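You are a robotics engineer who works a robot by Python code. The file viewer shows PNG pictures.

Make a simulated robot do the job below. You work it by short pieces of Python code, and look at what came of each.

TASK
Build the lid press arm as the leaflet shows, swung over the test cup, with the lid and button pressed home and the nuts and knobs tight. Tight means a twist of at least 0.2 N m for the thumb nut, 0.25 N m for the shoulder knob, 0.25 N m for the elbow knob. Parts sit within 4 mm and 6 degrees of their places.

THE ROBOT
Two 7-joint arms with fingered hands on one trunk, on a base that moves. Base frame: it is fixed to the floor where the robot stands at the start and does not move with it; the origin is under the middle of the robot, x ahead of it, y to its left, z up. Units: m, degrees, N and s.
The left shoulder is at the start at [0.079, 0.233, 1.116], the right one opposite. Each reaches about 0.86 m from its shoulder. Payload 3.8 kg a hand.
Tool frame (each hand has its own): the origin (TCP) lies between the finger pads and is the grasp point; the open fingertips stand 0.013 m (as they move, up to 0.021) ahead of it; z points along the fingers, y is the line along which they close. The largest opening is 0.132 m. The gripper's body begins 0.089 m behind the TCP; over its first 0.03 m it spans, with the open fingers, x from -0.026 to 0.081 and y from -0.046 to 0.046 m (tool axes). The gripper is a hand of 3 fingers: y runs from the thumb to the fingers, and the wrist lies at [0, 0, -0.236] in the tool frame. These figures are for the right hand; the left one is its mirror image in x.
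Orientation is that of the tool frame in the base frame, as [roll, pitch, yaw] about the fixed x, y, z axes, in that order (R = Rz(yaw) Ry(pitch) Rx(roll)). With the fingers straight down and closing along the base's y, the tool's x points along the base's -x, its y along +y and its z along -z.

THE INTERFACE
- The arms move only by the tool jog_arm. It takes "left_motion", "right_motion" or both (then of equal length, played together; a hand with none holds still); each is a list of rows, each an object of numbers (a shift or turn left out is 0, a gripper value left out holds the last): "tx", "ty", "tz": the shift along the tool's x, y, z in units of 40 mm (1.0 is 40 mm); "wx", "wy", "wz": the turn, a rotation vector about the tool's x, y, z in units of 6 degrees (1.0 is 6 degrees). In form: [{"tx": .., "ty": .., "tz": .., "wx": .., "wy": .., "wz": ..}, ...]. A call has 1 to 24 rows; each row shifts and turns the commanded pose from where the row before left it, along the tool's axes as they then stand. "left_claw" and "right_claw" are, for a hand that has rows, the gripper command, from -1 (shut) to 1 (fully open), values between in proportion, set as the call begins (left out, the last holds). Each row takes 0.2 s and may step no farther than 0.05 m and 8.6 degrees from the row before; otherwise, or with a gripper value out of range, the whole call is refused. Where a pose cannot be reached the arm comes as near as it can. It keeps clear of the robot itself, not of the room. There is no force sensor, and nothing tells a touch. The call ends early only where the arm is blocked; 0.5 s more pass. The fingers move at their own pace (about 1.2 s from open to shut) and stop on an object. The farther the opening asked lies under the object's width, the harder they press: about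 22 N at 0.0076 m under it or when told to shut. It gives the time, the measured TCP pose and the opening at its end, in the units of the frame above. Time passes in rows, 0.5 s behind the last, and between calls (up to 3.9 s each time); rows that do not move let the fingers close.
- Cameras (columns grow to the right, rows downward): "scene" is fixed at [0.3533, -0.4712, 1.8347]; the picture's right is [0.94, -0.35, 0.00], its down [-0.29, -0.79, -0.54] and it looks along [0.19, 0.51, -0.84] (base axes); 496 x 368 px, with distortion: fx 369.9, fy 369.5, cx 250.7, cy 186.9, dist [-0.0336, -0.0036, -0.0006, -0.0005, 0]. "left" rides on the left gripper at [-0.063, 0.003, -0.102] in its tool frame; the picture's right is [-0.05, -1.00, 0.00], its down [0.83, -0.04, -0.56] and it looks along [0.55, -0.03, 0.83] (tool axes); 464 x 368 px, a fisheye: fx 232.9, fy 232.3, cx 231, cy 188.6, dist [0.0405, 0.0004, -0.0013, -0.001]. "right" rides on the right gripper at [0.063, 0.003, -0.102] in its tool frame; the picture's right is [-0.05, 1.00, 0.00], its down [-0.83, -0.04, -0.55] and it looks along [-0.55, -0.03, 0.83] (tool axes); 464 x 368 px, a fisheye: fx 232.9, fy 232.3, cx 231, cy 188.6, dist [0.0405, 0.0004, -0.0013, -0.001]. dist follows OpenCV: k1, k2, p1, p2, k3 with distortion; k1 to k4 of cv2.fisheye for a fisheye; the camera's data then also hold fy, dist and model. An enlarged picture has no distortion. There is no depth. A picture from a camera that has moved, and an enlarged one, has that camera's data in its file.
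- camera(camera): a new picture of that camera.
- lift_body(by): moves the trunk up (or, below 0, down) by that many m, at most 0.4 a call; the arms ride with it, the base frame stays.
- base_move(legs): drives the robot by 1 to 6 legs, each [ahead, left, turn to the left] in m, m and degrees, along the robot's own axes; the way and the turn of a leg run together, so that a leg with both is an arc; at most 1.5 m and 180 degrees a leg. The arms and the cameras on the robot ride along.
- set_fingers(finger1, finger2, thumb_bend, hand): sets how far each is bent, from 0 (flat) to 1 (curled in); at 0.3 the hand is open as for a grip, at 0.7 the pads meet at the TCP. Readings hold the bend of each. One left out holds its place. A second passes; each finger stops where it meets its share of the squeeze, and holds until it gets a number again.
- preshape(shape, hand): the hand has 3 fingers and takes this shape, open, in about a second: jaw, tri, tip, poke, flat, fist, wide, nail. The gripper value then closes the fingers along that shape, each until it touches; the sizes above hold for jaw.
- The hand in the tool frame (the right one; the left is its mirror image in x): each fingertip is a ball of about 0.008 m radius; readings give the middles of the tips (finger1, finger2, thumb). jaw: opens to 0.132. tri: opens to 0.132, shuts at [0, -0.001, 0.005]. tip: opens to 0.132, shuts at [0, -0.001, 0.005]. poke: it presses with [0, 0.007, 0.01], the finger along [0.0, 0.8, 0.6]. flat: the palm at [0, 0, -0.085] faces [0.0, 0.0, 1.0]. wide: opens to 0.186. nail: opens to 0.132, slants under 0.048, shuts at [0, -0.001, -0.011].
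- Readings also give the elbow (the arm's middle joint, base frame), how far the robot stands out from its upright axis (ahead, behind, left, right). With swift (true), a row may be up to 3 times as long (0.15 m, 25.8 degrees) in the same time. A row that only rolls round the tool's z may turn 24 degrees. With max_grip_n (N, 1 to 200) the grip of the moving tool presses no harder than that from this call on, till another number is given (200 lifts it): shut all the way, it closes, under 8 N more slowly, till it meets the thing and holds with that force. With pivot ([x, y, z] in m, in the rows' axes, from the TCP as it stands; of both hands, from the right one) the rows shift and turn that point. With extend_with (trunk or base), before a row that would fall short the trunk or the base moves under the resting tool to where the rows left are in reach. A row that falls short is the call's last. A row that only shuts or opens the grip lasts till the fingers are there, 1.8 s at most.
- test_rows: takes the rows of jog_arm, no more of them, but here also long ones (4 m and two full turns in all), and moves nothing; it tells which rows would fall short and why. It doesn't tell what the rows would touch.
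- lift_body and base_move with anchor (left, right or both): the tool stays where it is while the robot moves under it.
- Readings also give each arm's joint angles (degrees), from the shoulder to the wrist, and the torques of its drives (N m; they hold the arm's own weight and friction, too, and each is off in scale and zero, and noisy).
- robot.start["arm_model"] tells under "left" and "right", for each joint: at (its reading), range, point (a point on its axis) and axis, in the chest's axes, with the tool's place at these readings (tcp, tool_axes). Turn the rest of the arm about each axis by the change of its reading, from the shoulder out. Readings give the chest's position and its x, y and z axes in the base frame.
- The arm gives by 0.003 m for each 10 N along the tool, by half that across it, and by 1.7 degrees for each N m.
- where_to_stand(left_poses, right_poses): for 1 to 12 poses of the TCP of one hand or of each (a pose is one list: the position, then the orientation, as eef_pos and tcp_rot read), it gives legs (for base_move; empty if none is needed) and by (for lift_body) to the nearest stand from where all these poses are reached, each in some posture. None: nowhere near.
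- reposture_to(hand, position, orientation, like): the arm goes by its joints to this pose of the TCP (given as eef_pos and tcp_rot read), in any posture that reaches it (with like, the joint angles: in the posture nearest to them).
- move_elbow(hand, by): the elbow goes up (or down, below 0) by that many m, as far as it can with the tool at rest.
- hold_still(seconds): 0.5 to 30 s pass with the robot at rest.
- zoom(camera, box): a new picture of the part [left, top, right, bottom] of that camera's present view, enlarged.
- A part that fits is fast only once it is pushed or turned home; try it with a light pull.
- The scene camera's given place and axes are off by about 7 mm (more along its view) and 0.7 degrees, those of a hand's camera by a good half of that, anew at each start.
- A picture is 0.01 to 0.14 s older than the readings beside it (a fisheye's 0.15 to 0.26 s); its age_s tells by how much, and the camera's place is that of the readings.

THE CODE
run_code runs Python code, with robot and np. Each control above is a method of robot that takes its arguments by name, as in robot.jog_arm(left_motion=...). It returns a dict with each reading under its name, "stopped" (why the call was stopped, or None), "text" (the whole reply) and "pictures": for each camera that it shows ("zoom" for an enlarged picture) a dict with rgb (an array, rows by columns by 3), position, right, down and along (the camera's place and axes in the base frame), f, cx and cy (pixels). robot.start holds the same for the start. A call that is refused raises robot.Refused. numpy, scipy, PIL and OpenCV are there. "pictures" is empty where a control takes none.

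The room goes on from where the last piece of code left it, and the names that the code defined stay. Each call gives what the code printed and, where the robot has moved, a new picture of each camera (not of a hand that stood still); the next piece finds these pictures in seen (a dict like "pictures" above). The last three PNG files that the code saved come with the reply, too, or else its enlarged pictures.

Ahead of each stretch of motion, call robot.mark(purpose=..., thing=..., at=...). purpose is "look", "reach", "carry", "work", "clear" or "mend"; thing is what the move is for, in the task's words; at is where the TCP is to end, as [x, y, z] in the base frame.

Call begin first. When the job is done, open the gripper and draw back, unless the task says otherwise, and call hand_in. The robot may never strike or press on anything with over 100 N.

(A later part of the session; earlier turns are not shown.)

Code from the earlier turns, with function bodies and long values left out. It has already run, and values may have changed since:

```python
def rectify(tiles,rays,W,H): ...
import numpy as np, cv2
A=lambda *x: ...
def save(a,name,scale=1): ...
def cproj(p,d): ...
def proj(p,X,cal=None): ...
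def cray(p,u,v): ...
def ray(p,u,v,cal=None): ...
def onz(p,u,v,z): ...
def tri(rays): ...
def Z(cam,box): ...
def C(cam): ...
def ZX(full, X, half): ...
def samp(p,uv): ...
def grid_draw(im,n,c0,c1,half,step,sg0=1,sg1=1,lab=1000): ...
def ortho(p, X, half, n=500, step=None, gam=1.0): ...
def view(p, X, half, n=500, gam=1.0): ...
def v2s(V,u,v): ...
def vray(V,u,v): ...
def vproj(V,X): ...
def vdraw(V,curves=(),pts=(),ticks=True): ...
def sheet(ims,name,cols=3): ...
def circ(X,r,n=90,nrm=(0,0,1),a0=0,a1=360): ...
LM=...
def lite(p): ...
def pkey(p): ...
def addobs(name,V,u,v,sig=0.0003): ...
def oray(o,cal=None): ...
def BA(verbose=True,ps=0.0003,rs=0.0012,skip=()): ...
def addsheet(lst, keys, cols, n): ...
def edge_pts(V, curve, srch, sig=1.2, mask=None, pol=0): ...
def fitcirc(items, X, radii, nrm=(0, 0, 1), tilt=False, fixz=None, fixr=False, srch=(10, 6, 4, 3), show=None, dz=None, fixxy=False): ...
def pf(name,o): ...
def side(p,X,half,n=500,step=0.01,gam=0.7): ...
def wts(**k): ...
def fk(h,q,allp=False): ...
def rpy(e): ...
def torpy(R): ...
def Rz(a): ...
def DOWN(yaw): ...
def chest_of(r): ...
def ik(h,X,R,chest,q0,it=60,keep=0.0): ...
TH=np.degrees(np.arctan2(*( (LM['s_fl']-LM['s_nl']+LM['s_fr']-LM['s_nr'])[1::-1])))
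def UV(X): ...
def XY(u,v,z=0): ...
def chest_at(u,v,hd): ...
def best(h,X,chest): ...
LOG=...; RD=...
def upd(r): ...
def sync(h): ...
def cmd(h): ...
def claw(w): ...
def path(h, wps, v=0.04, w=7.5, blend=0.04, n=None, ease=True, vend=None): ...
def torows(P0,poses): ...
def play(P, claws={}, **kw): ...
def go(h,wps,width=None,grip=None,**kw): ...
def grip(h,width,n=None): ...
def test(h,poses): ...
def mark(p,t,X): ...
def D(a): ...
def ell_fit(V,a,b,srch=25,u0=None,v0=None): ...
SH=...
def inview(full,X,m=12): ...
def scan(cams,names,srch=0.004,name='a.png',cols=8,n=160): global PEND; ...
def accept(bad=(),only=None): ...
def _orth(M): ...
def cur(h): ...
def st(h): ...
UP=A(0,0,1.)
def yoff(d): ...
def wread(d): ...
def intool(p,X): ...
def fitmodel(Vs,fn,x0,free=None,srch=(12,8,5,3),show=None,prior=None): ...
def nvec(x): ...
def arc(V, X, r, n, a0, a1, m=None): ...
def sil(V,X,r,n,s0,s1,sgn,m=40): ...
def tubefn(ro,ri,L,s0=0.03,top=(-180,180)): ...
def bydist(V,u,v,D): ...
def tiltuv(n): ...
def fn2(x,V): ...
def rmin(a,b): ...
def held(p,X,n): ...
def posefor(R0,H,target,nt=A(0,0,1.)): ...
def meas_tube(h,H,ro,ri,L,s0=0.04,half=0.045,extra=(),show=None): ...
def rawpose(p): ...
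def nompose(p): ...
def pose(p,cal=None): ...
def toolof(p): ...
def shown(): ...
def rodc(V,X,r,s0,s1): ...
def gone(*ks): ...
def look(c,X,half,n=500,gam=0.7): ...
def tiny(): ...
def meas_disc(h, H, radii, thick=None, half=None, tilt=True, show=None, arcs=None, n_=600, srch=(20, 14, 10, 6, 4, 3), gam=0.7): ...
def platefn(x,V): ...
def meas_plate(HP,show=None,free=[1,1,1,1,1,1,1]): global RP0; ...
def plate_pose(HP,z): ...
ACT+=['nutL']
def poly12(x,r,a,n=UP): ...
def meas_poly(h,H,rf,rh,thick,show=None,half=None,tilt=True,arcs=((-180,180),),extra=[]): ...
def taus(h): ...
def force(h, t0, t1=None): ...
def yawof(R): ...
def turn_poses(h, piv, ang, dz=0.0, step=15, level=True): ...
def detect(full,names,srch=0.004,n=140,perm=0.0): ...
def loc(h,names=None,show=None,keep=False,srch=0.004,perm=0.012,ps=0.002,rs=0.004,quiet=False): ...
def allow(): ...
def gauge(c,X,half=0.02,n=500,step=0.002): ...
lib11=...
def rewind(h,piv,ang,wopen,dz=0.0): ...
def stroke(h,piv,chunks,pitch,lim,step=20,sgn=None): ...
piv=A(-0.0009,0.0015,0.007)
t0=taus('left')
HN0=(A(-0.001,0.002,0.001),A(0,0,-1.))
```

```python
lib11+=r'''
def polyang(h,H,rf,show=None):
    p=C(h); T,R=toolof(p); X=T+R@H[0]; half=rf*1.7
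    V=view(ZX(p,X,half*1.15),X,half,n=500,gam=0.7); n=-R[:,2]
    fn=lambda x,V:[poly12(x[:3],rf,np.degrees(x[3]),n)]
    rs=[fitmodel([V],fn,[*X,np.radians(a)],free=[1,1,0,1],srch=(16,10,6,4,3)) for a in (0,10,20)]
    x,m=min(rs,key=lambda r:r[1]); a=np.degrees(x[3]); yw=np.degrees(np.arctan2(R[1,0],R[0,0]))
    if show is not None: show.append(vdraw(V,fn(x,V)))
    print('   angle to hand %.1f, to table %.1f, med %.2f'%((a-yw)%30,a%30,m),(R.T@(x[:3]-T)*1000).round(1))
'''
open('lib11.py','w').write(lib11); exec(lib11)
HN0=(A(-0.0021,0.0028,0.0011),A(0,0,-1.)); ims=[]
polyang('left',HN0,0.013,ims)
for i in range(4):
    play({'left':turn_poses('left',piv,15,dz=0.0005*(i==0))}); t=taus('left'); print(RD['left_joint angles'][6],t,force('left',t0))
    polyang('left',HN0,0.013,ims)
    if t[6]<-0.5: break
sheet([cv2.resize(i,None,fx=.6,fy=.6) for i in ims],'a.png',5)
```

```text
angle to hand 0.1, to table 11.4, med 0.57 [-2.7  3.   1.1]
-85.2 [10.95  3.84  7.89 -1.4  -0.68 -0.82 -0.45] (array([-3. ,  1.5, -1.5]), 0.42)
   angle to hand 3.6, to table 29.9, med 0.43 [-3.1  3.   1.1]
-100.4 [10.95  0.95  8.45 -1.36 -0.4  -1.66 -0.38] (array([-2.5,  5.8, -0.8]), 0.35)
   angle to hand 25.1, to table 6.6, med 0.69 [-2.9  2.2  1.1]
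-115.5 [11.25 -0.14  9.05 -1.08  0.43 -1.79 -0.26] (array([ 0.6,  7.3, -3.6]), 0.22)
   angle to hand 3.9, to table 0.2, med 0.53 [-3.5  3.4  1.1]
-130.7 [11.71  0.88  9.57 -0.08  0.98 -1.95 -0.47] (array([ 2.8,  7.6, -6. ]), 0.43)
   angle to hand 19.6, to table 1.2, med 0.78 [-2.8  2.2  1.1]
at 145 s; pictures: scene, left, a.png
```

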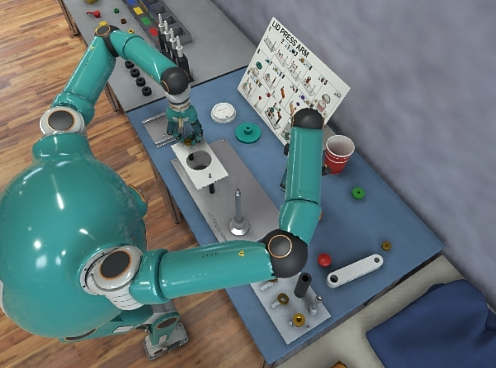

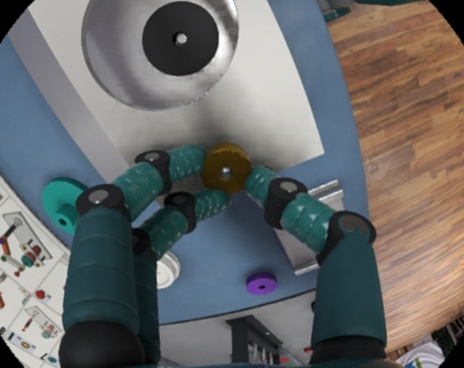

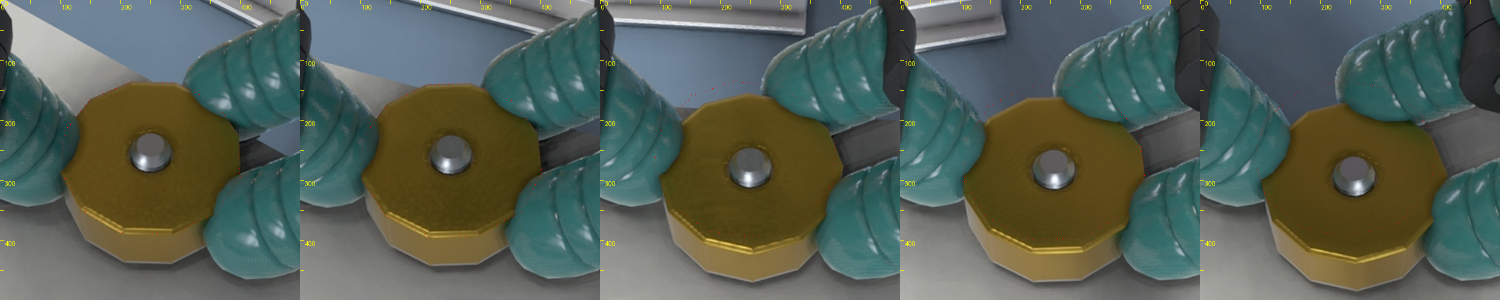

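```python
tiny()
X,R=cmd('left'); mark('clear','thumb nut',X+UP*0.06)
grip('left',0.04)
sync('right')
print(yawof(R))
Pl=path('left',[(X+UP*0.05,R),(XY(0.56,0.24,1.02),D(130)),(XY(0.635,0.25,1.0),D(222))],blend=0.03,v=0.03,w=8.3)
Pr=path('right',[(XY(0.67,-0.30,1.01),D(280)),(XY(0.67,-0.455,0.98),D(268))],n=14)
test('left',Pl); test('right',Pr); print(len(Pl))
mark('reach','thumb nut',XY(0.835,-0.356,0.98))
play({'left':Pl,'right':[cmd('right')]*(len(Pl)-14)+Pr},{'right':claw(0.04)})
st('left'); st('right')
b=RD['robot x, y, heading']; d=Rz(-b[2])@(XY(0.175,0.02)-A(b[0],b[1],0)); print(d)
```

```text
59.99999999999997
every row is in reach
left fingertips at the last pose, as now bent (base frame): [[0.561, 0.39, 0.995], [0.546, 0.371, 0.994], [0.599, 0.346, 0.996]]
right hand would fall short: row 12, 13, 14 (row 12: joint 7 at its end (1 is at the shoulder); short by 0.005 m and 0.0 degrees; another posture of the arm reaches the last pose; with extend_with the robot looks for a place from which the rows are in reach)
right fingertips at the last pose, as now bent (base frame): [[0.722, -0.336, 0.975], [0.718, -0.312, 0.975], [0.77, -0.316, 0.976]]
24
left t 151.1 uvz [0.6297 0.2469 1.0012] rpy [-179.8   -0.  -146.1] | meas-cmd mm [-5.3 -3.1  1.2] deg [-0.13 -0.08 -8.1 ] | w 0.04
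   q [119.6, 67.6, -77.3, 93.2, -74.4, 95.1, -3.1] tau [13.04, 3.56, 6.87, -1.0, 0.02, 0.0, -0.02] elbow [0.428 0.465 1.202] tips [[-12.1, 28.1, 4.9], [12.1, 27.6, 5.0], [0.2, -29.4, 4.0]]
right t 151.1 uvz [ 0.6696 -0.4218  0.9861] rpy [179.9  -0.1 -89.5] | meas-cmd mm [-0.4 33.2  6.1] deg [-0.1   0.06  2.48] | w 0.0392
   q [98.9, 78.3, -56.3, 62.4, 89.8, -104.2, -172.6] tau [18.22, 4.19, 2.79, -0.22, -0.1, 0.13, -0.02] elbow [ 0.381 -0.432  1.149] tips [[12.5, 27.2, 4.6], [-13.1, 27.9, 5.1], [-0.6, -29.1, 4.1]]
[ 0.0794 -0.0291  0.    ]
at 151 s; pictures: scene, right, left
```

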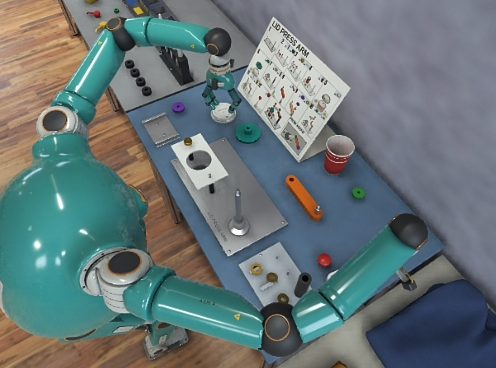

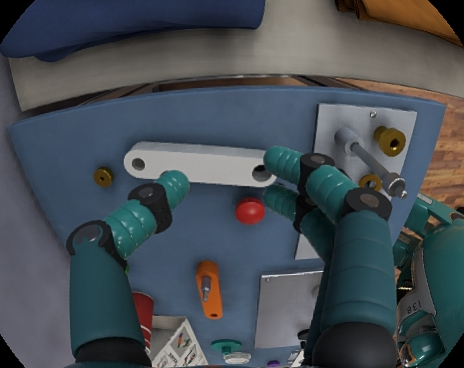

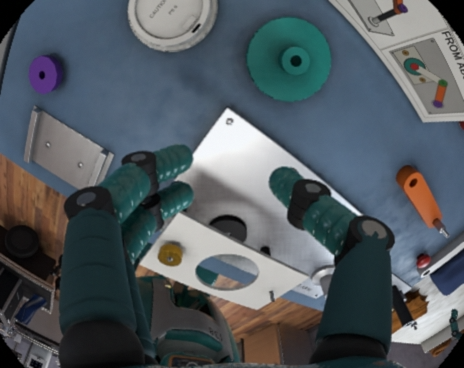

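```python
print(LOG[-1].get('stopped'), RD['text'][:300])
lib11+=r'''
def test(h,poses,quiet=True):
    r=robot.test_rows(**{h+'_motion':torows(cmd(h),poses[:24] if len(poses)<=24 else [poses[i] for i in np.linspace(0,len(poses)-1,24).round().astype(int)])})
    ok='every row is in reach' in r['text']
    if not ok: print(r['text'][:400])
    return ok
_play=globals().get('_play',play)
def play(P,claws={},check=False,**kw):
    if check:
        for h,p in P.items():
            assert test(h,p), 'out of reach'
    r=_play(P,claws,**kw)
    if 'short' in r['text']:
        print('SHORT:',[l for l in r['text'].split('\n') if 'short' in l])
        for h in P: sync(h)
    return r
def stand(u,v,hd):
    b=RD['robot x, y, heading']; turn=TH+hd-b[2]; d=Rz(-b[2]-turn/2)@(XY(u,v)-A(b[0],b[1],0))
    r=upd(robot.base_move(legs=[[float(d[0]),float(d[1]),float(turn)]]))
    b=RD['robot x, y, heading']; print('stand',UV([b[0],b[1],0]),b[2]-TH); sync('left'); sync('right')
'''
open('lib11.py','w').write(lib11); exec(lib11)
tiny()
stand(0.175,0.02,12)
SH['nutR']=(.0034,0); ACT+=['nutR','orP']
loc('right',keep=True); loc('left',keep=True); st('right'); st('left')
```

```text
None time_s: 151.1
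left_eef_pos: [0.5692, 0.3608, 1.0019]
left_tcp_rot: [-179.8, -0.1, -135.2]
left_width: 0.04
left_shape: jaw
left_bend: [0.58, 0.58, 0.58]
left_fingertips: [[-0.0121, 0.0281, 0.0049], [0.0121, 0.0276, 0.005], [0.0002, -0.0294, 0.004]]
left_joint angles: [119.6, 67.6, -77.3, 93.2, -74.4
stand [0.1775 0.0173 0.    ] 11.887279429766945
loc right corr [-1.  -1.9 -0.6] [-0.13 -0.09  0.01] sd [0.2 0.2 0.3] s_fl:0.3 t1:0.2 green:0.1 orH:0.1 whB:0.1 whS:0.2 teal:0.2 w1:0.1 nutR:0.2 
loc left corr [-1.  -0.4  1.2] [ 0.01 -0.12 -0.04] sd [0.2 0.1 0.2] s_nl:0.1 s_fl:0.1 s_nr:0.1 purple:0.1 green:0.1 whS:0.2 teal:0.1 w1:0.1 nutR:0.2 orP:0.2 
right t 152.6 uvz [ 0.8353 -0.3259  0.9861] rpy [179.8  -0.3 -77.7] | meas-cmd mm [-0.8 -2.1 -0.8] deg [-0.13 -0.09  0.01] | w 0.0392
   q [99.0, 78.3, -56.5, 62.3, 89.8, -104.2, -172.6] tau [18.63, 4.54, 3.35, -0.36, -0.04, -0.05, -0.07] elbow [ 0.555 -0.396  1.151] tips [[12.5, 27.2, 4.6], [-13.1, 27.9, 5.1], [-0.6, -29.1, 4.1]]
left t 152.6 uvz [0.6545 0.322  1.0019] rpy [-179.8    0.  -134.4] | meas-cmd mm [-0.8 -0.4  1.1] deg [ 0.01 -0.12 -0.04] | w 0.04
   q [119.6, 67.6, -77.3, 93.2, -74.4, 95.2, -3.2] tau [13.02, 3.74, 7.12, -1.28, 0.04, -0.03, -0.01] elbow [0.413 0.495 1.2  ] tips [[-12.1, 28.1, 4.9], [12.1, 27.6, 5.0], [0.2, -29.4, 4.0]]
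at 153 s; pictures: scene, right, left
```

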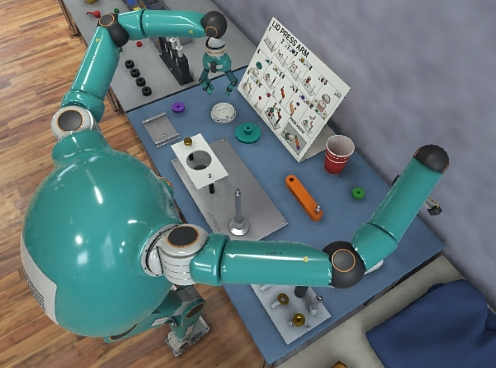

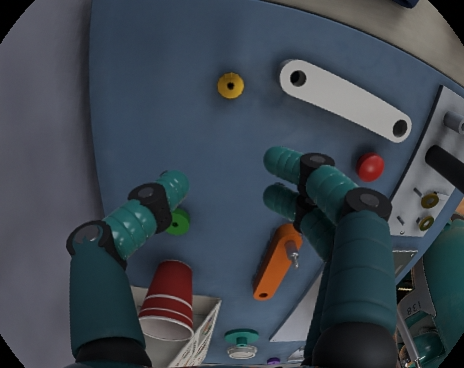

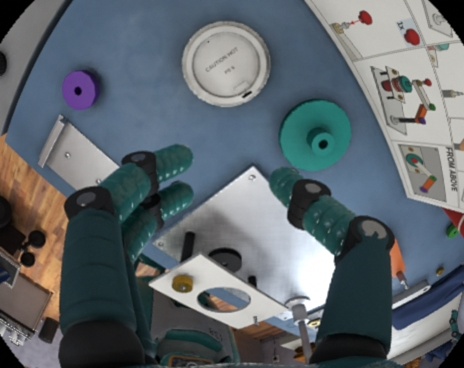

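```python
tiny()
BA(1,ps=0.0013,rs=0.0015)
for k in ('s_nl','s_fr','stL','stR','post','nutR','green','whS','whB','orH','orP'): print(k,UV(LM[k]))
sync('right')
Rn=D(222); Xn=LM['nutR']+UP*0.022-Rn[:,1]*yoff(0.026)
mark('reach','thumb nut',Xn)
P=path('right',[(Xn+UP*0.04,Rn),(Xn,Rn)],v=0.025,w=8)
play({'right':P},{'right':claw(0.036)},check=True)
loc('right',keep=True); st('right'); print(intool(C('right'),LM['nutR']))
```

```text
scene mm [ -5.644   -2.0043 -11.3446] deg [ 0.3221  0.5083 -0.457 ] sd [1.1 1.5 2.2] [0.04 0.05 0.05]
left mm [-1.4749 -1.4093 -0.0873] deg [0.2499 0.3318 0.5674] sd [0.4 1.3 1.9] [0.03 0.04 0.05]
right mm [ 3.009  -2.3302 -0.8176] deg [0.4252 0.0622 0.4009] sd [0.4 1.3 1.9] [0.03 0.04 0.05]
rms mm 0.09901938023958312 nuis rms [0.8429 0.7292 1.1358 0.0537 0.0541 0.0454]
s_nl [0.4327 0.2405 0.8522]
s_fr [ 0.6165 -0.1366  0.8522]
stL [0.4856 0.2232 0.9477]
stR [0.4847 0.0712 0.9477]
post [ 0.4938 -0.0827  1.0583]
nutR [ 0.8356 -0.3583  0.8536]
green [ 0.8821 -0.1738  0.8575]
whS [ 0.7738 -0.3794  0.8635]
whB [ 0.6351 -0.3595  0.8635]
orH [ 0.7225 -0.0265  0.8634]
orP [ 0.7195 -0.1664  0.907 ]
loc right corr [ 0.5 -1.5  1. ] [-0.01 -0.01 -0.14] sd [0.3 0.3 0.6] whS:0.0 nutR:0.0 FEW
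right t 155.4 uvz [ 0.8384 -0.3611  0.8769] rpy [ 180.     0.2 -137.9] | meas-cmd mm [ 1.8 -1.7  1.3] deg [ 0.13 -0.13  0.09] | w 0.0359
   q [85.3, 78.7, -56.7, 62.1, 90.5, -90.5, -116.6] tau [17.03, 6.98, 3.21, 0.14, -0.06, 0.09, 0.03] elbow [ 0.545 -0.412  1.107] tips [[11.3, 25.8, 5.0], [-11.6, 25.8, 5.3], [-0.4, -27.2, 3.7]]
[ 0.2687  3.9775 23.269 ]
at 155 s; pictures: scene, right
```

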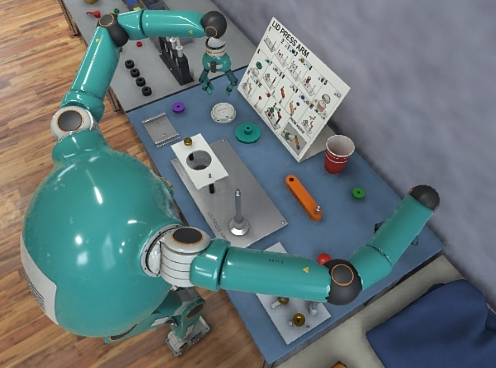

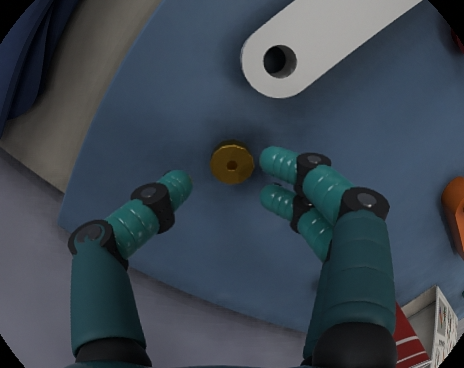

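```python
tiny(); sync('right'); t0=taus('right')
Xn=A(*LM['nutR'][:2],0.8543)-Rn[:,1]*yoff(0.026)
go('right',[(Xn+UP*0.012,Rn),(Xn,Rn)],v=0.008,blend=0.004)
loc('right',['whS','nutR','whB','green','orP','bush']); st('right'); print(intool(C('right'),LM['nutR']),force('right',t0))
ims=[]; meas_poly('right',held(C('right'),LM['nutR'],UP),0.013,0.0034,0.012,tilt=False)
```

```text
loc right corr [ 1.5 -0.9 -0.2] [-0.   -0.01 -0.01] sd [0.3 0.3 0.5] whS:0.0 nutR:0.0 FEW
right t 156.6 uvz [ 0.8364 -0.3588  0.8545] rpy [-179.8   -0.2 -137.9] | meas-cmd mm [-0.2  0.6  0.2] deg [-0.31  0.06  0.09] | w 0.0359
   q [83.1, 77.9, -56.8, 62.9, 90.0, -88.5, -115.8] tau [14.84, 5.77, 2.59, -0.48, -0.1, 0.11, -0.03] elbow [ 0.542 -0.411  1.099] tips [[11.7, 25.4, 4.1], [-11.6, 25.8, 5.3], [-0.4, -27.2, 3.7]]
[0.2373 0.9231 0.9009] (array([-0.3,  0.5,  3.8]), -0.05)
top [ 0.8351 -0.3587  0.8548] tilt [-0. -0.] med 0.42 ang 29.6
  in tool [ 0.9  1.  -0.3] [ 0.004 -0.003 -1.   ]
at 157 s; pictures: scene, right
```

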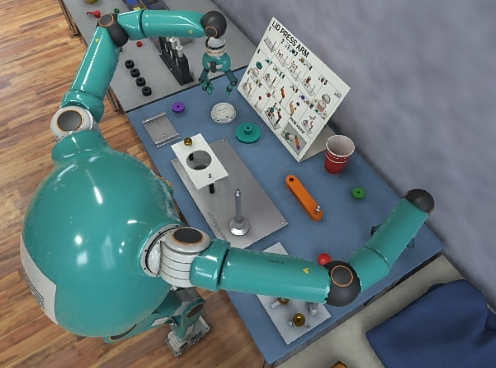

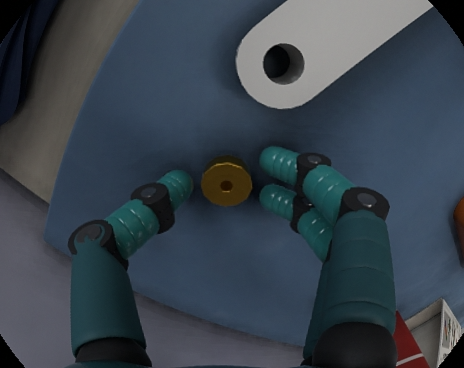

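```python
gone('nutR')
grip('right',0,12)
X,R=cmd('right'); HN=(A(0.0005,0.0015,0.0003),A(0,0,-1.))
for yw in (365,358,350,340,330):
    Xg,Rg=posefor(D(yw),HN,LM['stR']+UP*(0.014+0.012))
    P=path('right',[(X+UP*0.10,D(230)),(XY(0.66,-0.02,1.03),D(300)),(Xg+UP*0.035,Rg),(Xg,Rg)],blend=0.06,v=0.04,w=8)
    if test('right',P): break
print(yw,len(P))
mark('carry','thumb nut',Xg)
play({'right':P})
loc('right',keep=True); loc('left'); st('right'); allow()
ims=[]; HN,Xt,n,V=meas_poly('right',HN,0.013,0.0034,0.012,show=ims); print('off',UV(Xt-LM['stR'])*1000)
ims.append(vdraw(look('left',LM['stR']+UP*0.015,0.03),[circ(Xt,0.013,nrm=n),circ(LM['stR'],0.002),circ(Xt-n*0.014,0.007)]))
sheet(ims,'a.png')
```

```text
365 24
loc right corr [ 0.8  1.4 -0.3] [-0.03 -0.05  0.03] sd [0.3 0.5 0.2] s_nl:0.0 s_nr:0.1 s_fr:0.0 t1:0.1 w1:0.0 stL:0.0 
loc left corr [ 0.5  0.2 -2.3] [ 0.01 -0.03 -0.02] sd [0.2 0.1 0.2] s_nl:0.0 s_fl:0.0 s_nr:0.1 t1:0.1 purple:0.1 green:0.0 whS:0.1 teal:0.0 w1:0.1 orP:0.1 
right t 162.5 uvz [0.4848 0.0761 0.9736] rpy [180.    0.4   4.8] | meas-cmd mm [ 0.7  3.5 -0.4] deg [-0.07  0.43 -0.18] | w 0.0191
   q [114.9, 40.7, -61.4, 124.7, 104.4, -97.5, -152.1] tau [18.48, 2.64, 3.81, -1.13, -0.01, 0.07, 0.0] elbow [ 0.619 -0.187  1.163] tips [[11.8, 18.0, 5.5], [-12.2, 15.6, 5.1], [0.2, -17.1, 4.3]]
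["right joints allow a turn about the tool's z of: [350.0, -20.0]"]
top [0.4869 0.0736 0.9729] tilt [ 6.57 -1.61] med 0.24 ang 20.2
  in tool [1.9 2.7 0.6] [ 0.104  0.038 -0.994]
off [ 2.2011  2.4031 25.2422]
at 163 s; pictures: scene, right, a.png
```

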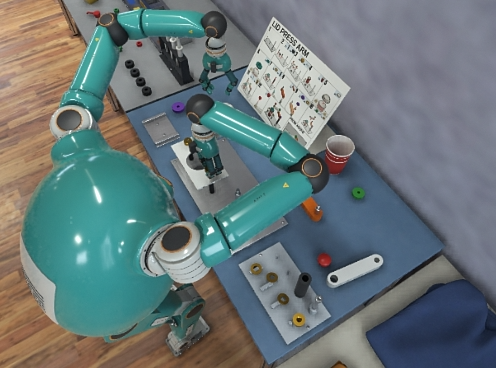

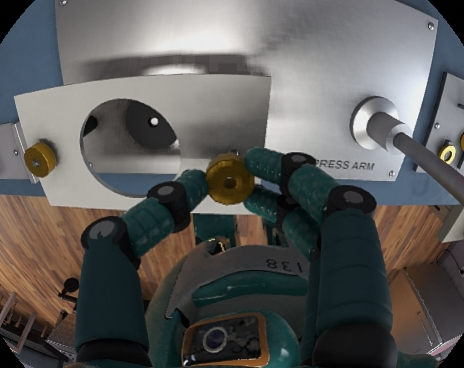

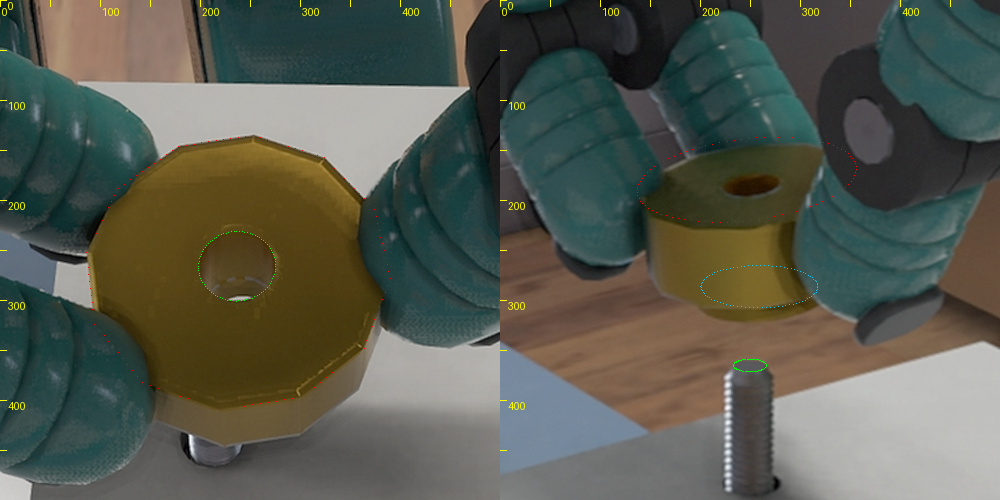

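```python
def two_view(Xt,n,cams,rf,rh,show=None,half=0.022,poly=True,fixtilt=False):
    Vs=[look(c,Xt,half) for c in cams]
    def fn(x,V):
        n=nvec(x); c=[arc(V,x[:3],rh,n,-180,180)]
        if V is Vs[0] and poly: c.append(poly12(x[:3],rf,np.degrees(x[5]),n))
        else: c.append(arc(V,x[:3],rf,n,-180,180))
        return c
    rs=[fitmodel(Vs,fn,[*Xt,n[0]/n[2],n[1]/n[2],np.radians(a)],free=[1,1,1,not fixtilt,not fixtilt,poly],srch=(18,12,8,5,3)) for a in ((0,10,20) if poly else (0,))]
    x,m=min(rs,key=lambda r:r[1])
    if show is not None:
        for V in Vs: show.append(vdraw(V,fn(x,V)))
    print('two views: top',UV(x[:3]),'tilt',tiltuv(nvec(x)),'med %.2f'%m)
    return x[:3],nvec(x)
ims=[]; Xt,n=two_view(Xt,n,('right','left'),0.0131,0.0034,ims)
HN=held(C('right'),Xt,n); print(HN)
sync('right')
Xg,Rg=posefor(D(375),HN,LM['stR']+UP*(0.014+0.004))
go('right',[(Xg+UP*0.003,Rg),(Xg,Rg)],v=0.004,w=5,blend=0.002)
LRs=['s_nl','s_nr','s_fr','s_fl','t1','w1','stL','teal','orH']; LLs=['s_nl','s_fl','s_nr','purple','green','teal','w1','orP']
loc('right',LRs); loc('left',LLs); st('right')
T,R=cur('right'); Xt,n=two_view(T+R@HN[0],R@HN[1],('right','left'),0.0131,0.0034); print('bottom off',UV(Xt-n*0.014-LM['stR'])*1000)
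ims.append(vdraw(look('left',LM['stR']+UP*0.008,0.022),[circ(LM['stR'],0.002),circ(Xt-n*0.014,0.007)]))
sheet(ims,'a.png')
```

```text
two views: top [0.4863 0.0735 0.972 ] tilt [ 6.91 -1.51] med 0.31
(array([0.0013, 0.0027, 0.0016]), array([ 0.1103,  0.0368, -0.9932]))
loc right corr [ 0.5 -0.8 -0.7] [-0.05  0.01  0.07] sd [0.4 0.5 0.2] s_fr:0.1 t1:0.1 w1:0.1 stL:0.0 
loc left corr [ 0.4 -0.3 -1.8] [ 0.01 -0.06 -0.03] sd [0.2 0.2 0.2] s_nl:0.0 s_fl:0.0 s_nr:0.0 purple:0.0 green:0.1 teal:0.0 w1:0.1 orP:0.0 
right t 164.2 uvz [0.4824 0.0726 0.965 ] rpy [177.4  -6.5  15.4] | meas-cmd mm [-0.2 -0.9 -2. ] deg [-0.38 -0.28  0.27] | w 0.0191
   q [116.7, 38.4, -63.3, 129.0, 99.3, -99.6, -156.6] tau [18.62, 1.68, 3.69, -1.71, -0.11, -0.13, -0.02] elbow [ 0.619 -0.175  1.168] tips [[11.8, 18.0, 5.5], [-12.2, 15.6, 5.1], [0.2, -17.1, 4.3]]
two views: top [0.4848 0.0704 0.9643] tilt [-1.08  0.25] med 0.36
bottom off [ 0.3057 -0.8067  2.5575]
at 164 s; pictures: scene, right, a.png
```

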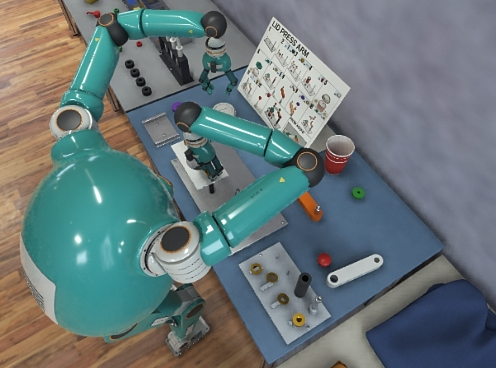

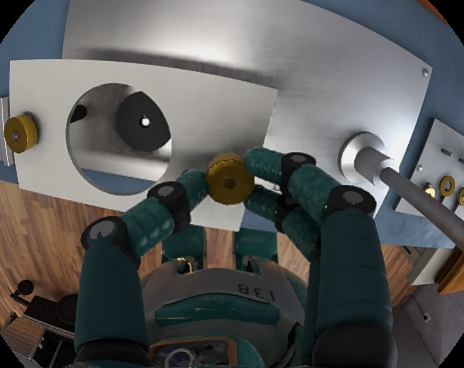

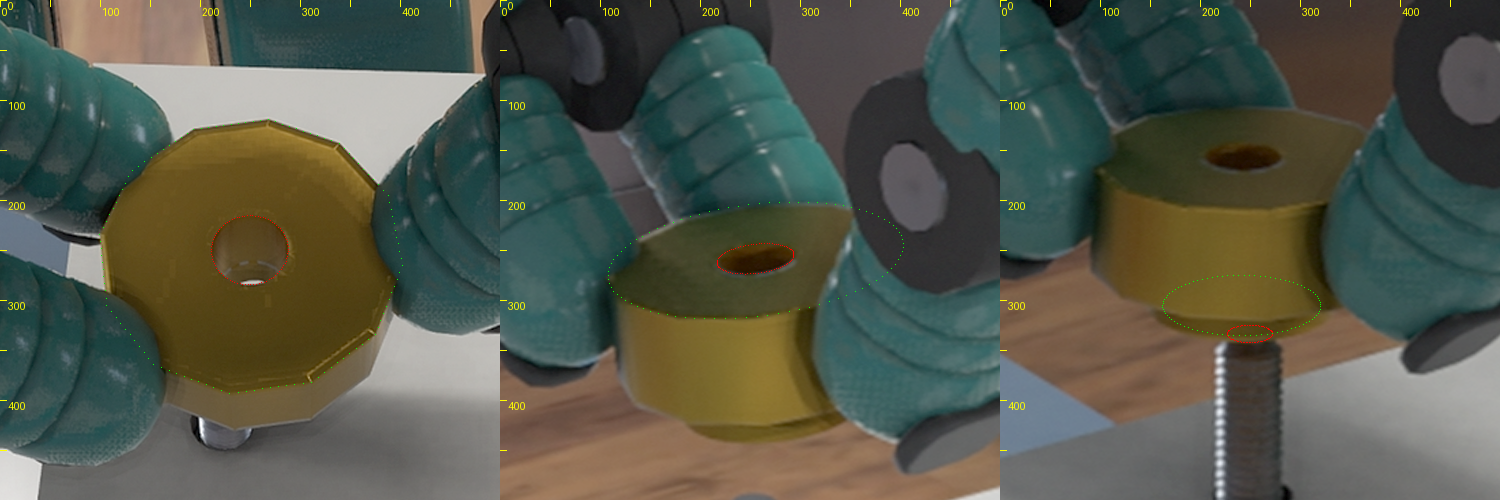

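```python
sync('right'); t0=taus('right'); X,R=cmd('right')
X1=X+XY(-0.0003,0.0008)
mark('work','thumb nut',X1-UP*0.0145)
go('right',[(X1-UP*0.001,R),(X1-UP*0.0145,R)],v=0.003,blend=0.0005)
loc('right',LRs); loc('left',LLs,quiet=True); st('right'); print(force('right',t0))
T,R=cur('right'); ims=[]; Xt,n=two_view(T+R@HN[0],R@HN[1],('right','left'),0.0131,0.0034,ims); print('top off',UV(Xt-LM['stR'])*1000)
sheet(ims,'a.png')
```

```text
loc right corr [2.2 1.3 1.3] [-0.   -0.04  0.05] sd [0.9 0.5 0.5] s_nr:0.0 s_fr:0.1 t1:0.1 w1:0.1 
right t 165.6 uvz [0.4824 0.0739 0.9525] rpy [177.4  -6.5  15.4] | meas-cmd mm [0.3 0.5 2. ] deg [ 0.01  0.01 -0.01] | w 0.0191
   q [115.3, 37.9, -64.8, 129.7, 97.0, -98.9, -156.2] tau [17.49, 2.43, 3.62, -1.18, 0.03, -0.03, -0.02] elbow [ 0.623 -0.172  1.159] tips [[11.8, 18.0, 5.5], [-12.2, 15.6, 5.1], [0.2, -17.1, 4.3]]
(array([0.5, 0.4, 1.2]), -0.01)
two views: top [0.4848 0.0717 0.9518] tilt [-0.94  0.35] med 0.43
top off [0.0667 0.5347 4.0837]
at 166 s; pictures: scene, right, a.png
```

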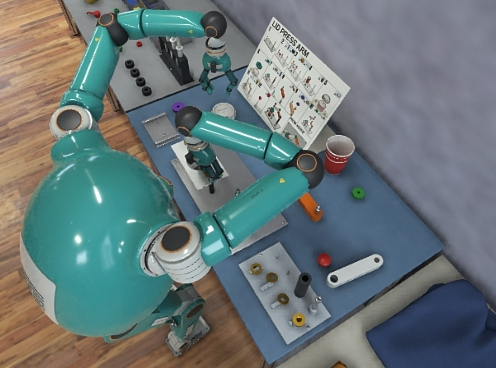

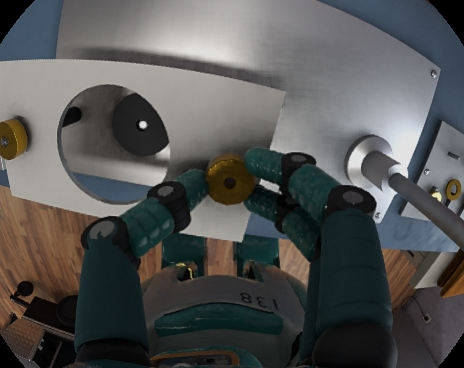

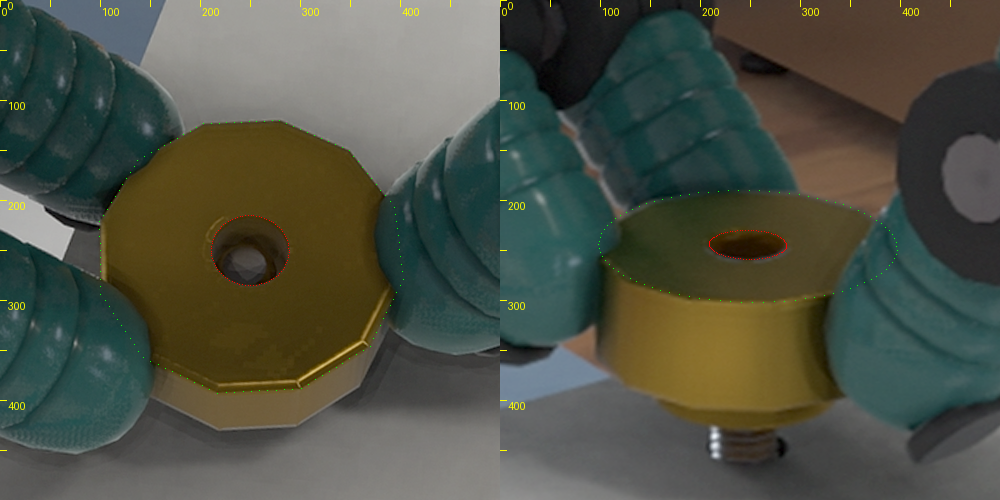

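```python
sync('right')
pivR=A(0.0,0.0018,0.007)
R=D(382); X=A(*LM['stR'][:2],0.9492)-R@A(pivR[0],pivR[1],0)
grip('right',0.034)
P=path('right',[(X,R)],n=3); play({'right':P},check=True)
loc('right',LRs); loc('left',LLs,quiet=True); st('right'); t0=taus('right'); print(intool(C('right'),LM['stR']))
sheet([gauge('left',LM['stR']-UP*0.008),vdraw(look('right',LM['stR'],0.03))],'a.png')
```

```text
loc right corr [ 1.5 -0.5  0.2] [ 0.05 -0.26 -0.69] sd [0.5 0.5 0.2] s_nl:0.1 s_fr:0.5 t1:0.1 w1:0.3 
right t 167.7 uvz [0.4856 0.0721 0.9486] rpy [-179.7   -0.1   21. ] | meas-cmd mm [ 1.5 -0.7 -0.6] deg [ 0.35  0.04 -0.97] | w 0.0336
   q [111.2, 40.3, -62.4, 126.8, 100.1, -97.1, -168.2] tau [17.66, 2.48, 3.53, -1.49, -0.06, 0.07, -0.04] elbow [ 0.625 -0.192  1.143] tips [[12.1, 24.7, 5.4], [-11.0, 25.7, 4.4], [-0.3, -26.0, 4.4]]
[-1.1455  0.6025  0.8918]
at 168 s; pictures: scene, right, a.png
```

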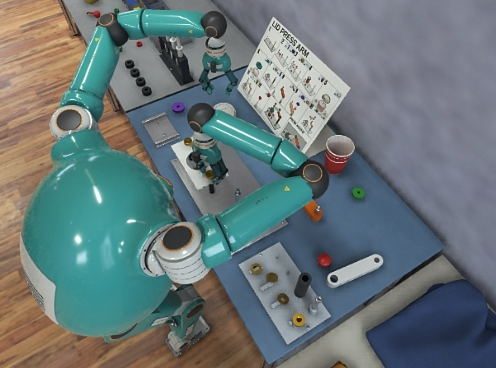

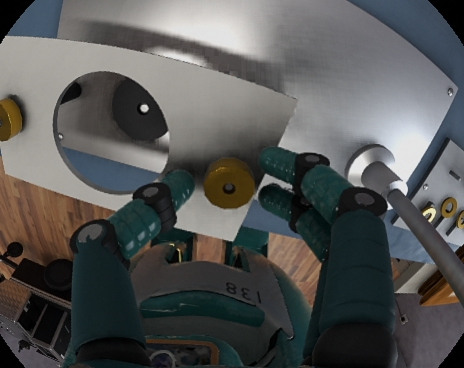

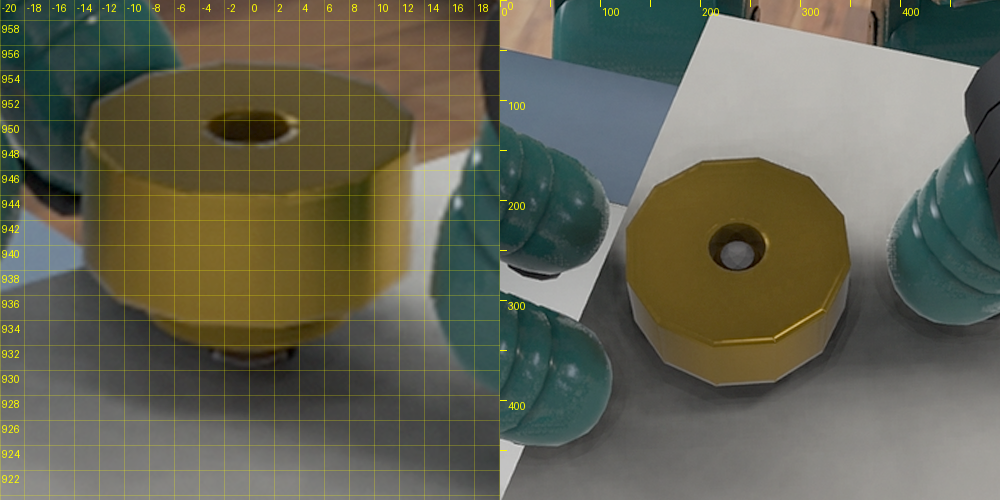

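```python
lib11+=r'''
def centre_on(h,Hm,piv,ztop=None):
    # shift the command so that the thing measured at Hm (tool frame) comes to piv
    X,R=cmd(h); d=A(Hm[0]-piv[0],Hm[1]-piv[1],0 if ztop is None else Hm[2]-ztop)
    return X+R@d,R
'''
open('lib11.py','w').write(lib11); exec(lib11)
Hm,_,_,_=meas_poly('right',(A(-0.001,0.002,-0.0007),A(0,0,-1.)),0.013,0.0034,0.012,tilt=False)
X,R=centre_on('right',Hm[0],pivR)
play({'right':[(X,R)]},{'right':-1},max_grip_n=14)
play({'right':turn_poses('right',pivR,5,dz=-0.0012)})
tot,tight=stroke('right',pivR,(165,165),0.001,0.3,step=21)
loc('left',LLs,quiet=True); a=gauge('left',LM['stR']-UP*0.008); st('right'); print(force('right',t0))
sheet([a,vdraw(look('right',LM['stR'],0.022))],'a.png')
```

```text
top [0.4864 0.0701 0.9505] tilt [ 0.03 -0.35] med 0.39 ang 0.3
  in tool [ 0.1  2.2 -1.9] [-0. -0. -1.]
  turned 165 j7 -0.7 tau [16.96  2.59  2.33 -1.96 -0.12 -0.33  0.03] w 0.0187
  turned 330 j7 160.1 tau [15.63  2.4   1.87 -1.97  0.32 -0.79  0.  ] w 0.019
right t 173.7 uvz [0.4819 0.0722 0.9465] rpy [-179.7   -0.5   46.9] | meas-cmd mm [-1.7  0.2 -0.6] deg [ 0.56 -0.14 -0.15] | w 0.019
   q [138.5, 46.9, -89.9, 128.0, 110.9, -70.8, 160.1] tau [15.63, 2.4, 1.87, -1.97, 0.32, -0.79, 0.0] elbow [ 0.588 -0.199  1.269] tips [[11.6, 17.0, 5.0], [-12.6, 16.5, 3.7], [-0.4, -16.9, 3.7]]
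(array([-1. ,  3.3,  2.3]), 0.08)
at 174 s; pictures: scene, right, a.png
```

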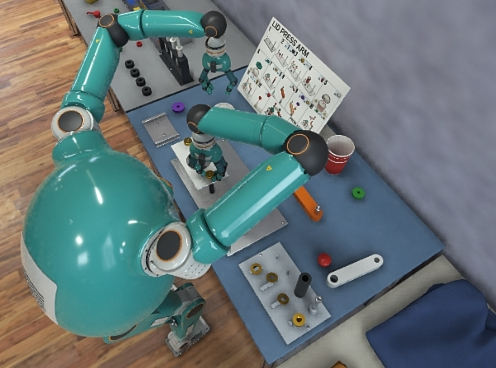

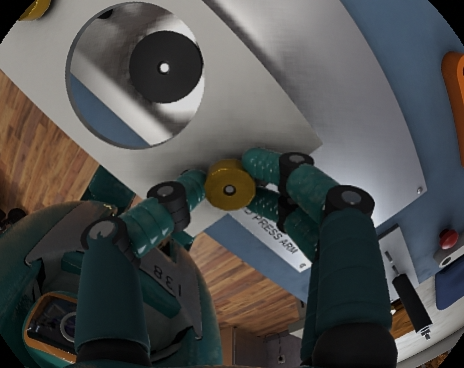

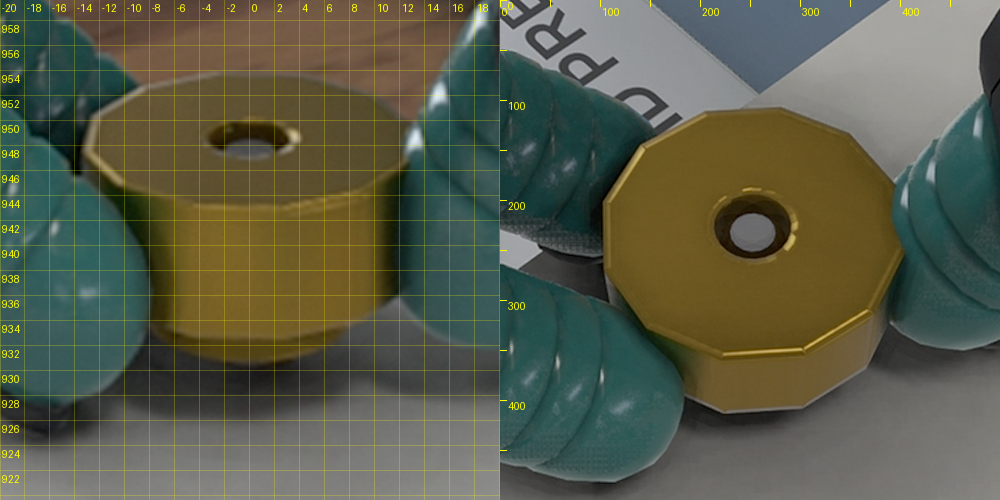

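```python
for i in range(3):
    rewind('right',pivR,335,0.035,dz=0.0011 if i==0 else 0.0008)
    t0=taus('right')
    play({'right':[cmd('right')]},{'right':-1},max_grip_n=14)
    tot,tight=stroke('right',pivR,(335,),0.0008,0.25,step=21); print('idle',t0[6],force('right',t0))
    if tight: break
loc('left',LLs,quiet=True); a=gauge('left',LM['stR']-UP*0.008); st('right')
sheet([a,vdraw(look('right',LM['stR'],0.022))],'a.png')
```

```text
turned 335 j7 160.3 tau [17.71  3.32  2.33 -2.81 -0.37 -1.    0.07] w 0.0209
idle -0.08 (array([-3.4,  4.7, -1.5]), 0.17)
  turned 335 j7 160.5 tau [17.47  3.57  3.04 -3.36 -0.26 -0.68  0.02] w 0.0176
idle 0.02 (array([-3.3,  1.5, -0.9]), 0.04)
  turned 335 j7 160.2 tau [17.15  2.17  3.82 -2.28 -0.17 -0.27  0.05] w 0.0185
idle 0.0 (array([-1.3, -0.1, -0.9]), 0.06)
right t 201.8 uvz [0.4838 0.072  0.9486] rpy [-179.7   -0.2   46.4] | meas-cmd mm [ 0.2 -0.   1. ] deg [ 0.37  0.08 -0.63] | w 0.0185
   q [137.7, 46.8, -89.8, 127.5, 110.9, -71.0, 160.2] tau [17.15, 2.17, 3.82, -2.28, -0.17, -0.27, 0.05] elbow [ 0.588 -0.198  1.269] tips [[12.2, 15.8, 5.1], [-11.9, 16.9, 4.2], [-0.1, -18.2, 3.5]]
at 202 s; pictures: scene, a.png
```

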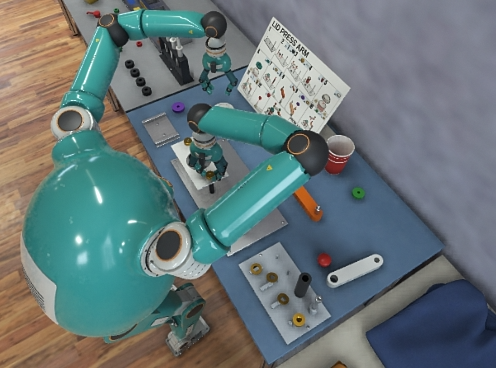

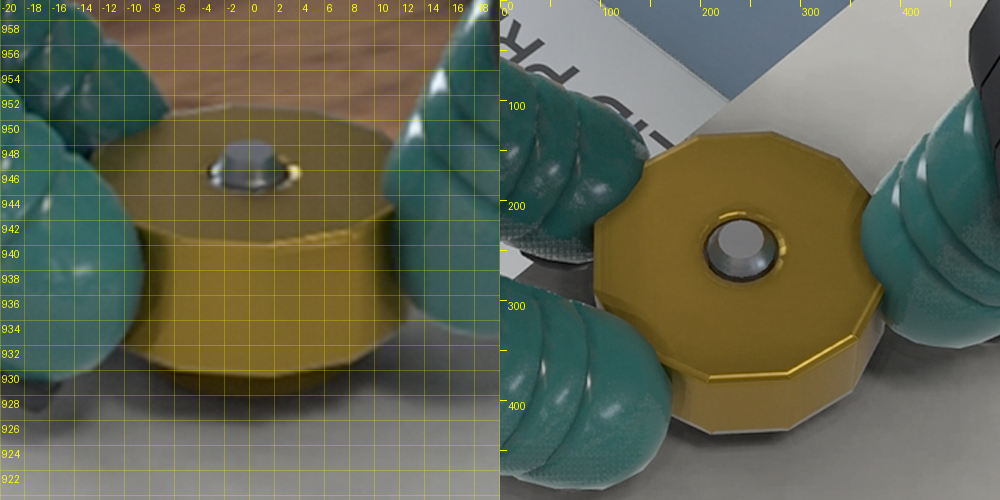

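```python
rewind('right',pivR,330,0.035,dz=0.0)
t0=taus('right'); print(t0)
Hm,_,_,_=meas_poly('right',(A(0,0.002,0.001),A(0,0,-1.)),0.013,0.0034,0.012,tilt=False)
loc('left',LLs,quiet=True)
T,R=cur('right'); X,R=centre_on('right',Hm[0],pivR,ztop=0.0008); print(UV(X-cmd('right')[0])*1000)
sheet([gauge('left',LM['stR']-UP*0.008,half=0.04)],'a.png')
```

```text
[18.67  1.57  3.27 -1.6   0.05 -0.03 -0.01]
top [0.4808 0.0695 0.9439] tilt [ 0.14 -0.38] med 0.73 ang 25.2
  in tool [-2.2  0.7  4.4] [ 0.  0. -1.]
[-2.3861  0.371  -3.6426]
at 206 s; pictures: scene, right, a.png
```

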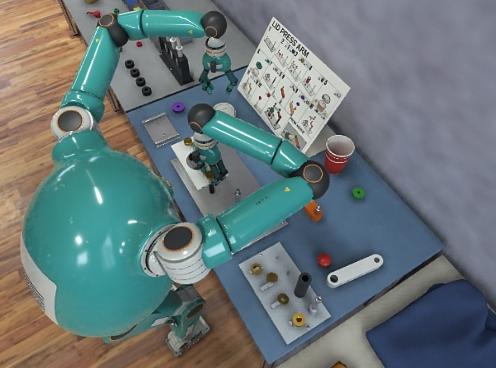

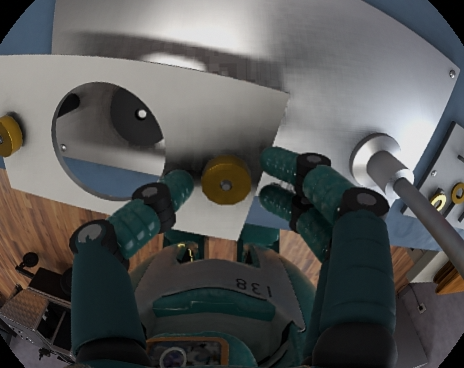

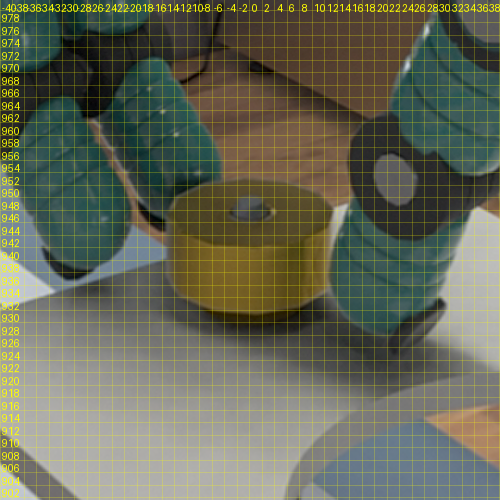

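```python
loc('right',LRs+['stR'],perm=0.03,show='b.png'); st('right'); print(intool(C('right'),A(*LM['stR'][:2],0.9458)))
```

```text
loc right corr [ 1.9  0.6 -0.7] [-0.01 -0.04 -0.41] sd [0.3 0.2 0.2] s_nl:0.0 s_fr:0.1 t1:0.1 w1:0.1 stR:0.1 
right t 206.5 uvz [0.4845 0.0719 0.9476] rpy [-179.6   -0.    16.6] | meas-cmd mm [ 0.1 -0.7  0.1] deg [ 0.37  0.1  -0.38] | w 0.0346
   q [112.0, 40.7, -62.2, 127.1, 100.6, -97.2, -163.3] tau [18.67, 1.57, 3.27, -1.6, 0.05, -0.03, -0.01] elbow [ 0.624 -0.191  1.14 ] tips [[11.7, 25.6, 4.6], [-12.0, 25.1, 5.5], [0.1, -25.6, 3.7]]
[0.0147 0.7298 1.8321]
at 206 s; pictures: b.png
```

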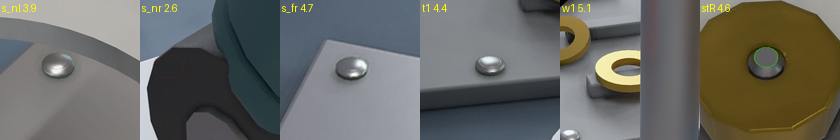

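```python
X,R=centre_on('right',A(0,0.0007,0.0018),pivR,ztop=0.0010)
play({'right':[(X,R)]},{'right':-1},max_grip_n=30)
ims=[]; HN0=(A(0,0.0018,0.0012),A(0,0,-1.))
for a in (160,30,25,20,20,20,20,20):
    play({'right':turn_poses('right',pivR,a,dz=-0.0003*(a>100),step=20)}); t=taus('right'); print(a,RD['right_joint angles'][6],t,force('right',t0),RD['right_fingertips'])
    polyang('right',HN0,0.013,ims)
    if t[6]>0.38 or abs(RD['right_fingertips'][0][1]-RD['right_fingertips'][1][1])>0.006: break
sheet([cv2.resize(i,None,fx=.5,fy=.5) for i in ims],'a.png',6)
```

```text
160 -5.9 [18.34  2.55  4.16 -3.02 -0.38  0.24 -0.04] (array([-1.5, -1.9, -1.6]), -0.01) [[0.012, 0.0154, 0.0033], [-0.0122, 0.0154, 0.0048], [0.0001, -0.0153, 0.0031]]
   angle to hand 6.1, to table 23.9, med 0.74 [-0.4  2.8  1.2]
30 24.4 [19.08  1.69  4.06 -2.48  0.02  0.73  0.13] (array([ 1.2, -3.1, -1.3]), 0.15) [[0.0124, 0.0138, 0.0038], [-0.0122, 0.0154, 0.0048], [0.0001, -0.0153, 0.0031]]
   angle to hand 8.1, to table 25.7, med 0.36 [-0.3  2.8  1.2]
25 48.1 [18.25  2.38  4.96 -3.46 -0.4   1.2   0.23] (array([ 0.4, -5.9, -1.5]), 0.26) [[0.0124, 0.0138, 0.0038], [-0.0122, 0.015, 0.0044], [0.0001, -0.0153, 0.0031]]
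   angle to hand 11.6, to table 4.6, med 0.79 [-0.4  2.7  1.2]
20 68.1 [19.2   3.28  3.89 -4.21 -1.08 -0.56  0.19] (array([-5.6, -1.2, -2.9]), 0.21) [[0.0126, 0.0106, 0.0036], [-0.0119, 0.0162, 0.0047], [0.0001, -0.0153, 0.0031]]
   angle to hand 3.3, to table 6.5, med 0.85 [0.2 2.6 1.2]
20 88.0 [19.52  3.88  2.95 -4.29 -1.01 -1.63  0.06] (array([-7.8,  3. , -4.2]), 0.09) [[0.0132, 0.008, 0.0037], [-0.0119, 0.0158, 0.005], [0.0005, -0.0129, 0.0019]]
   angle to hand 17.8, to table 0.6, med 0.80 [0.1 2.3 1.2]
at 212 s; pictures: scene, right, a.png
```

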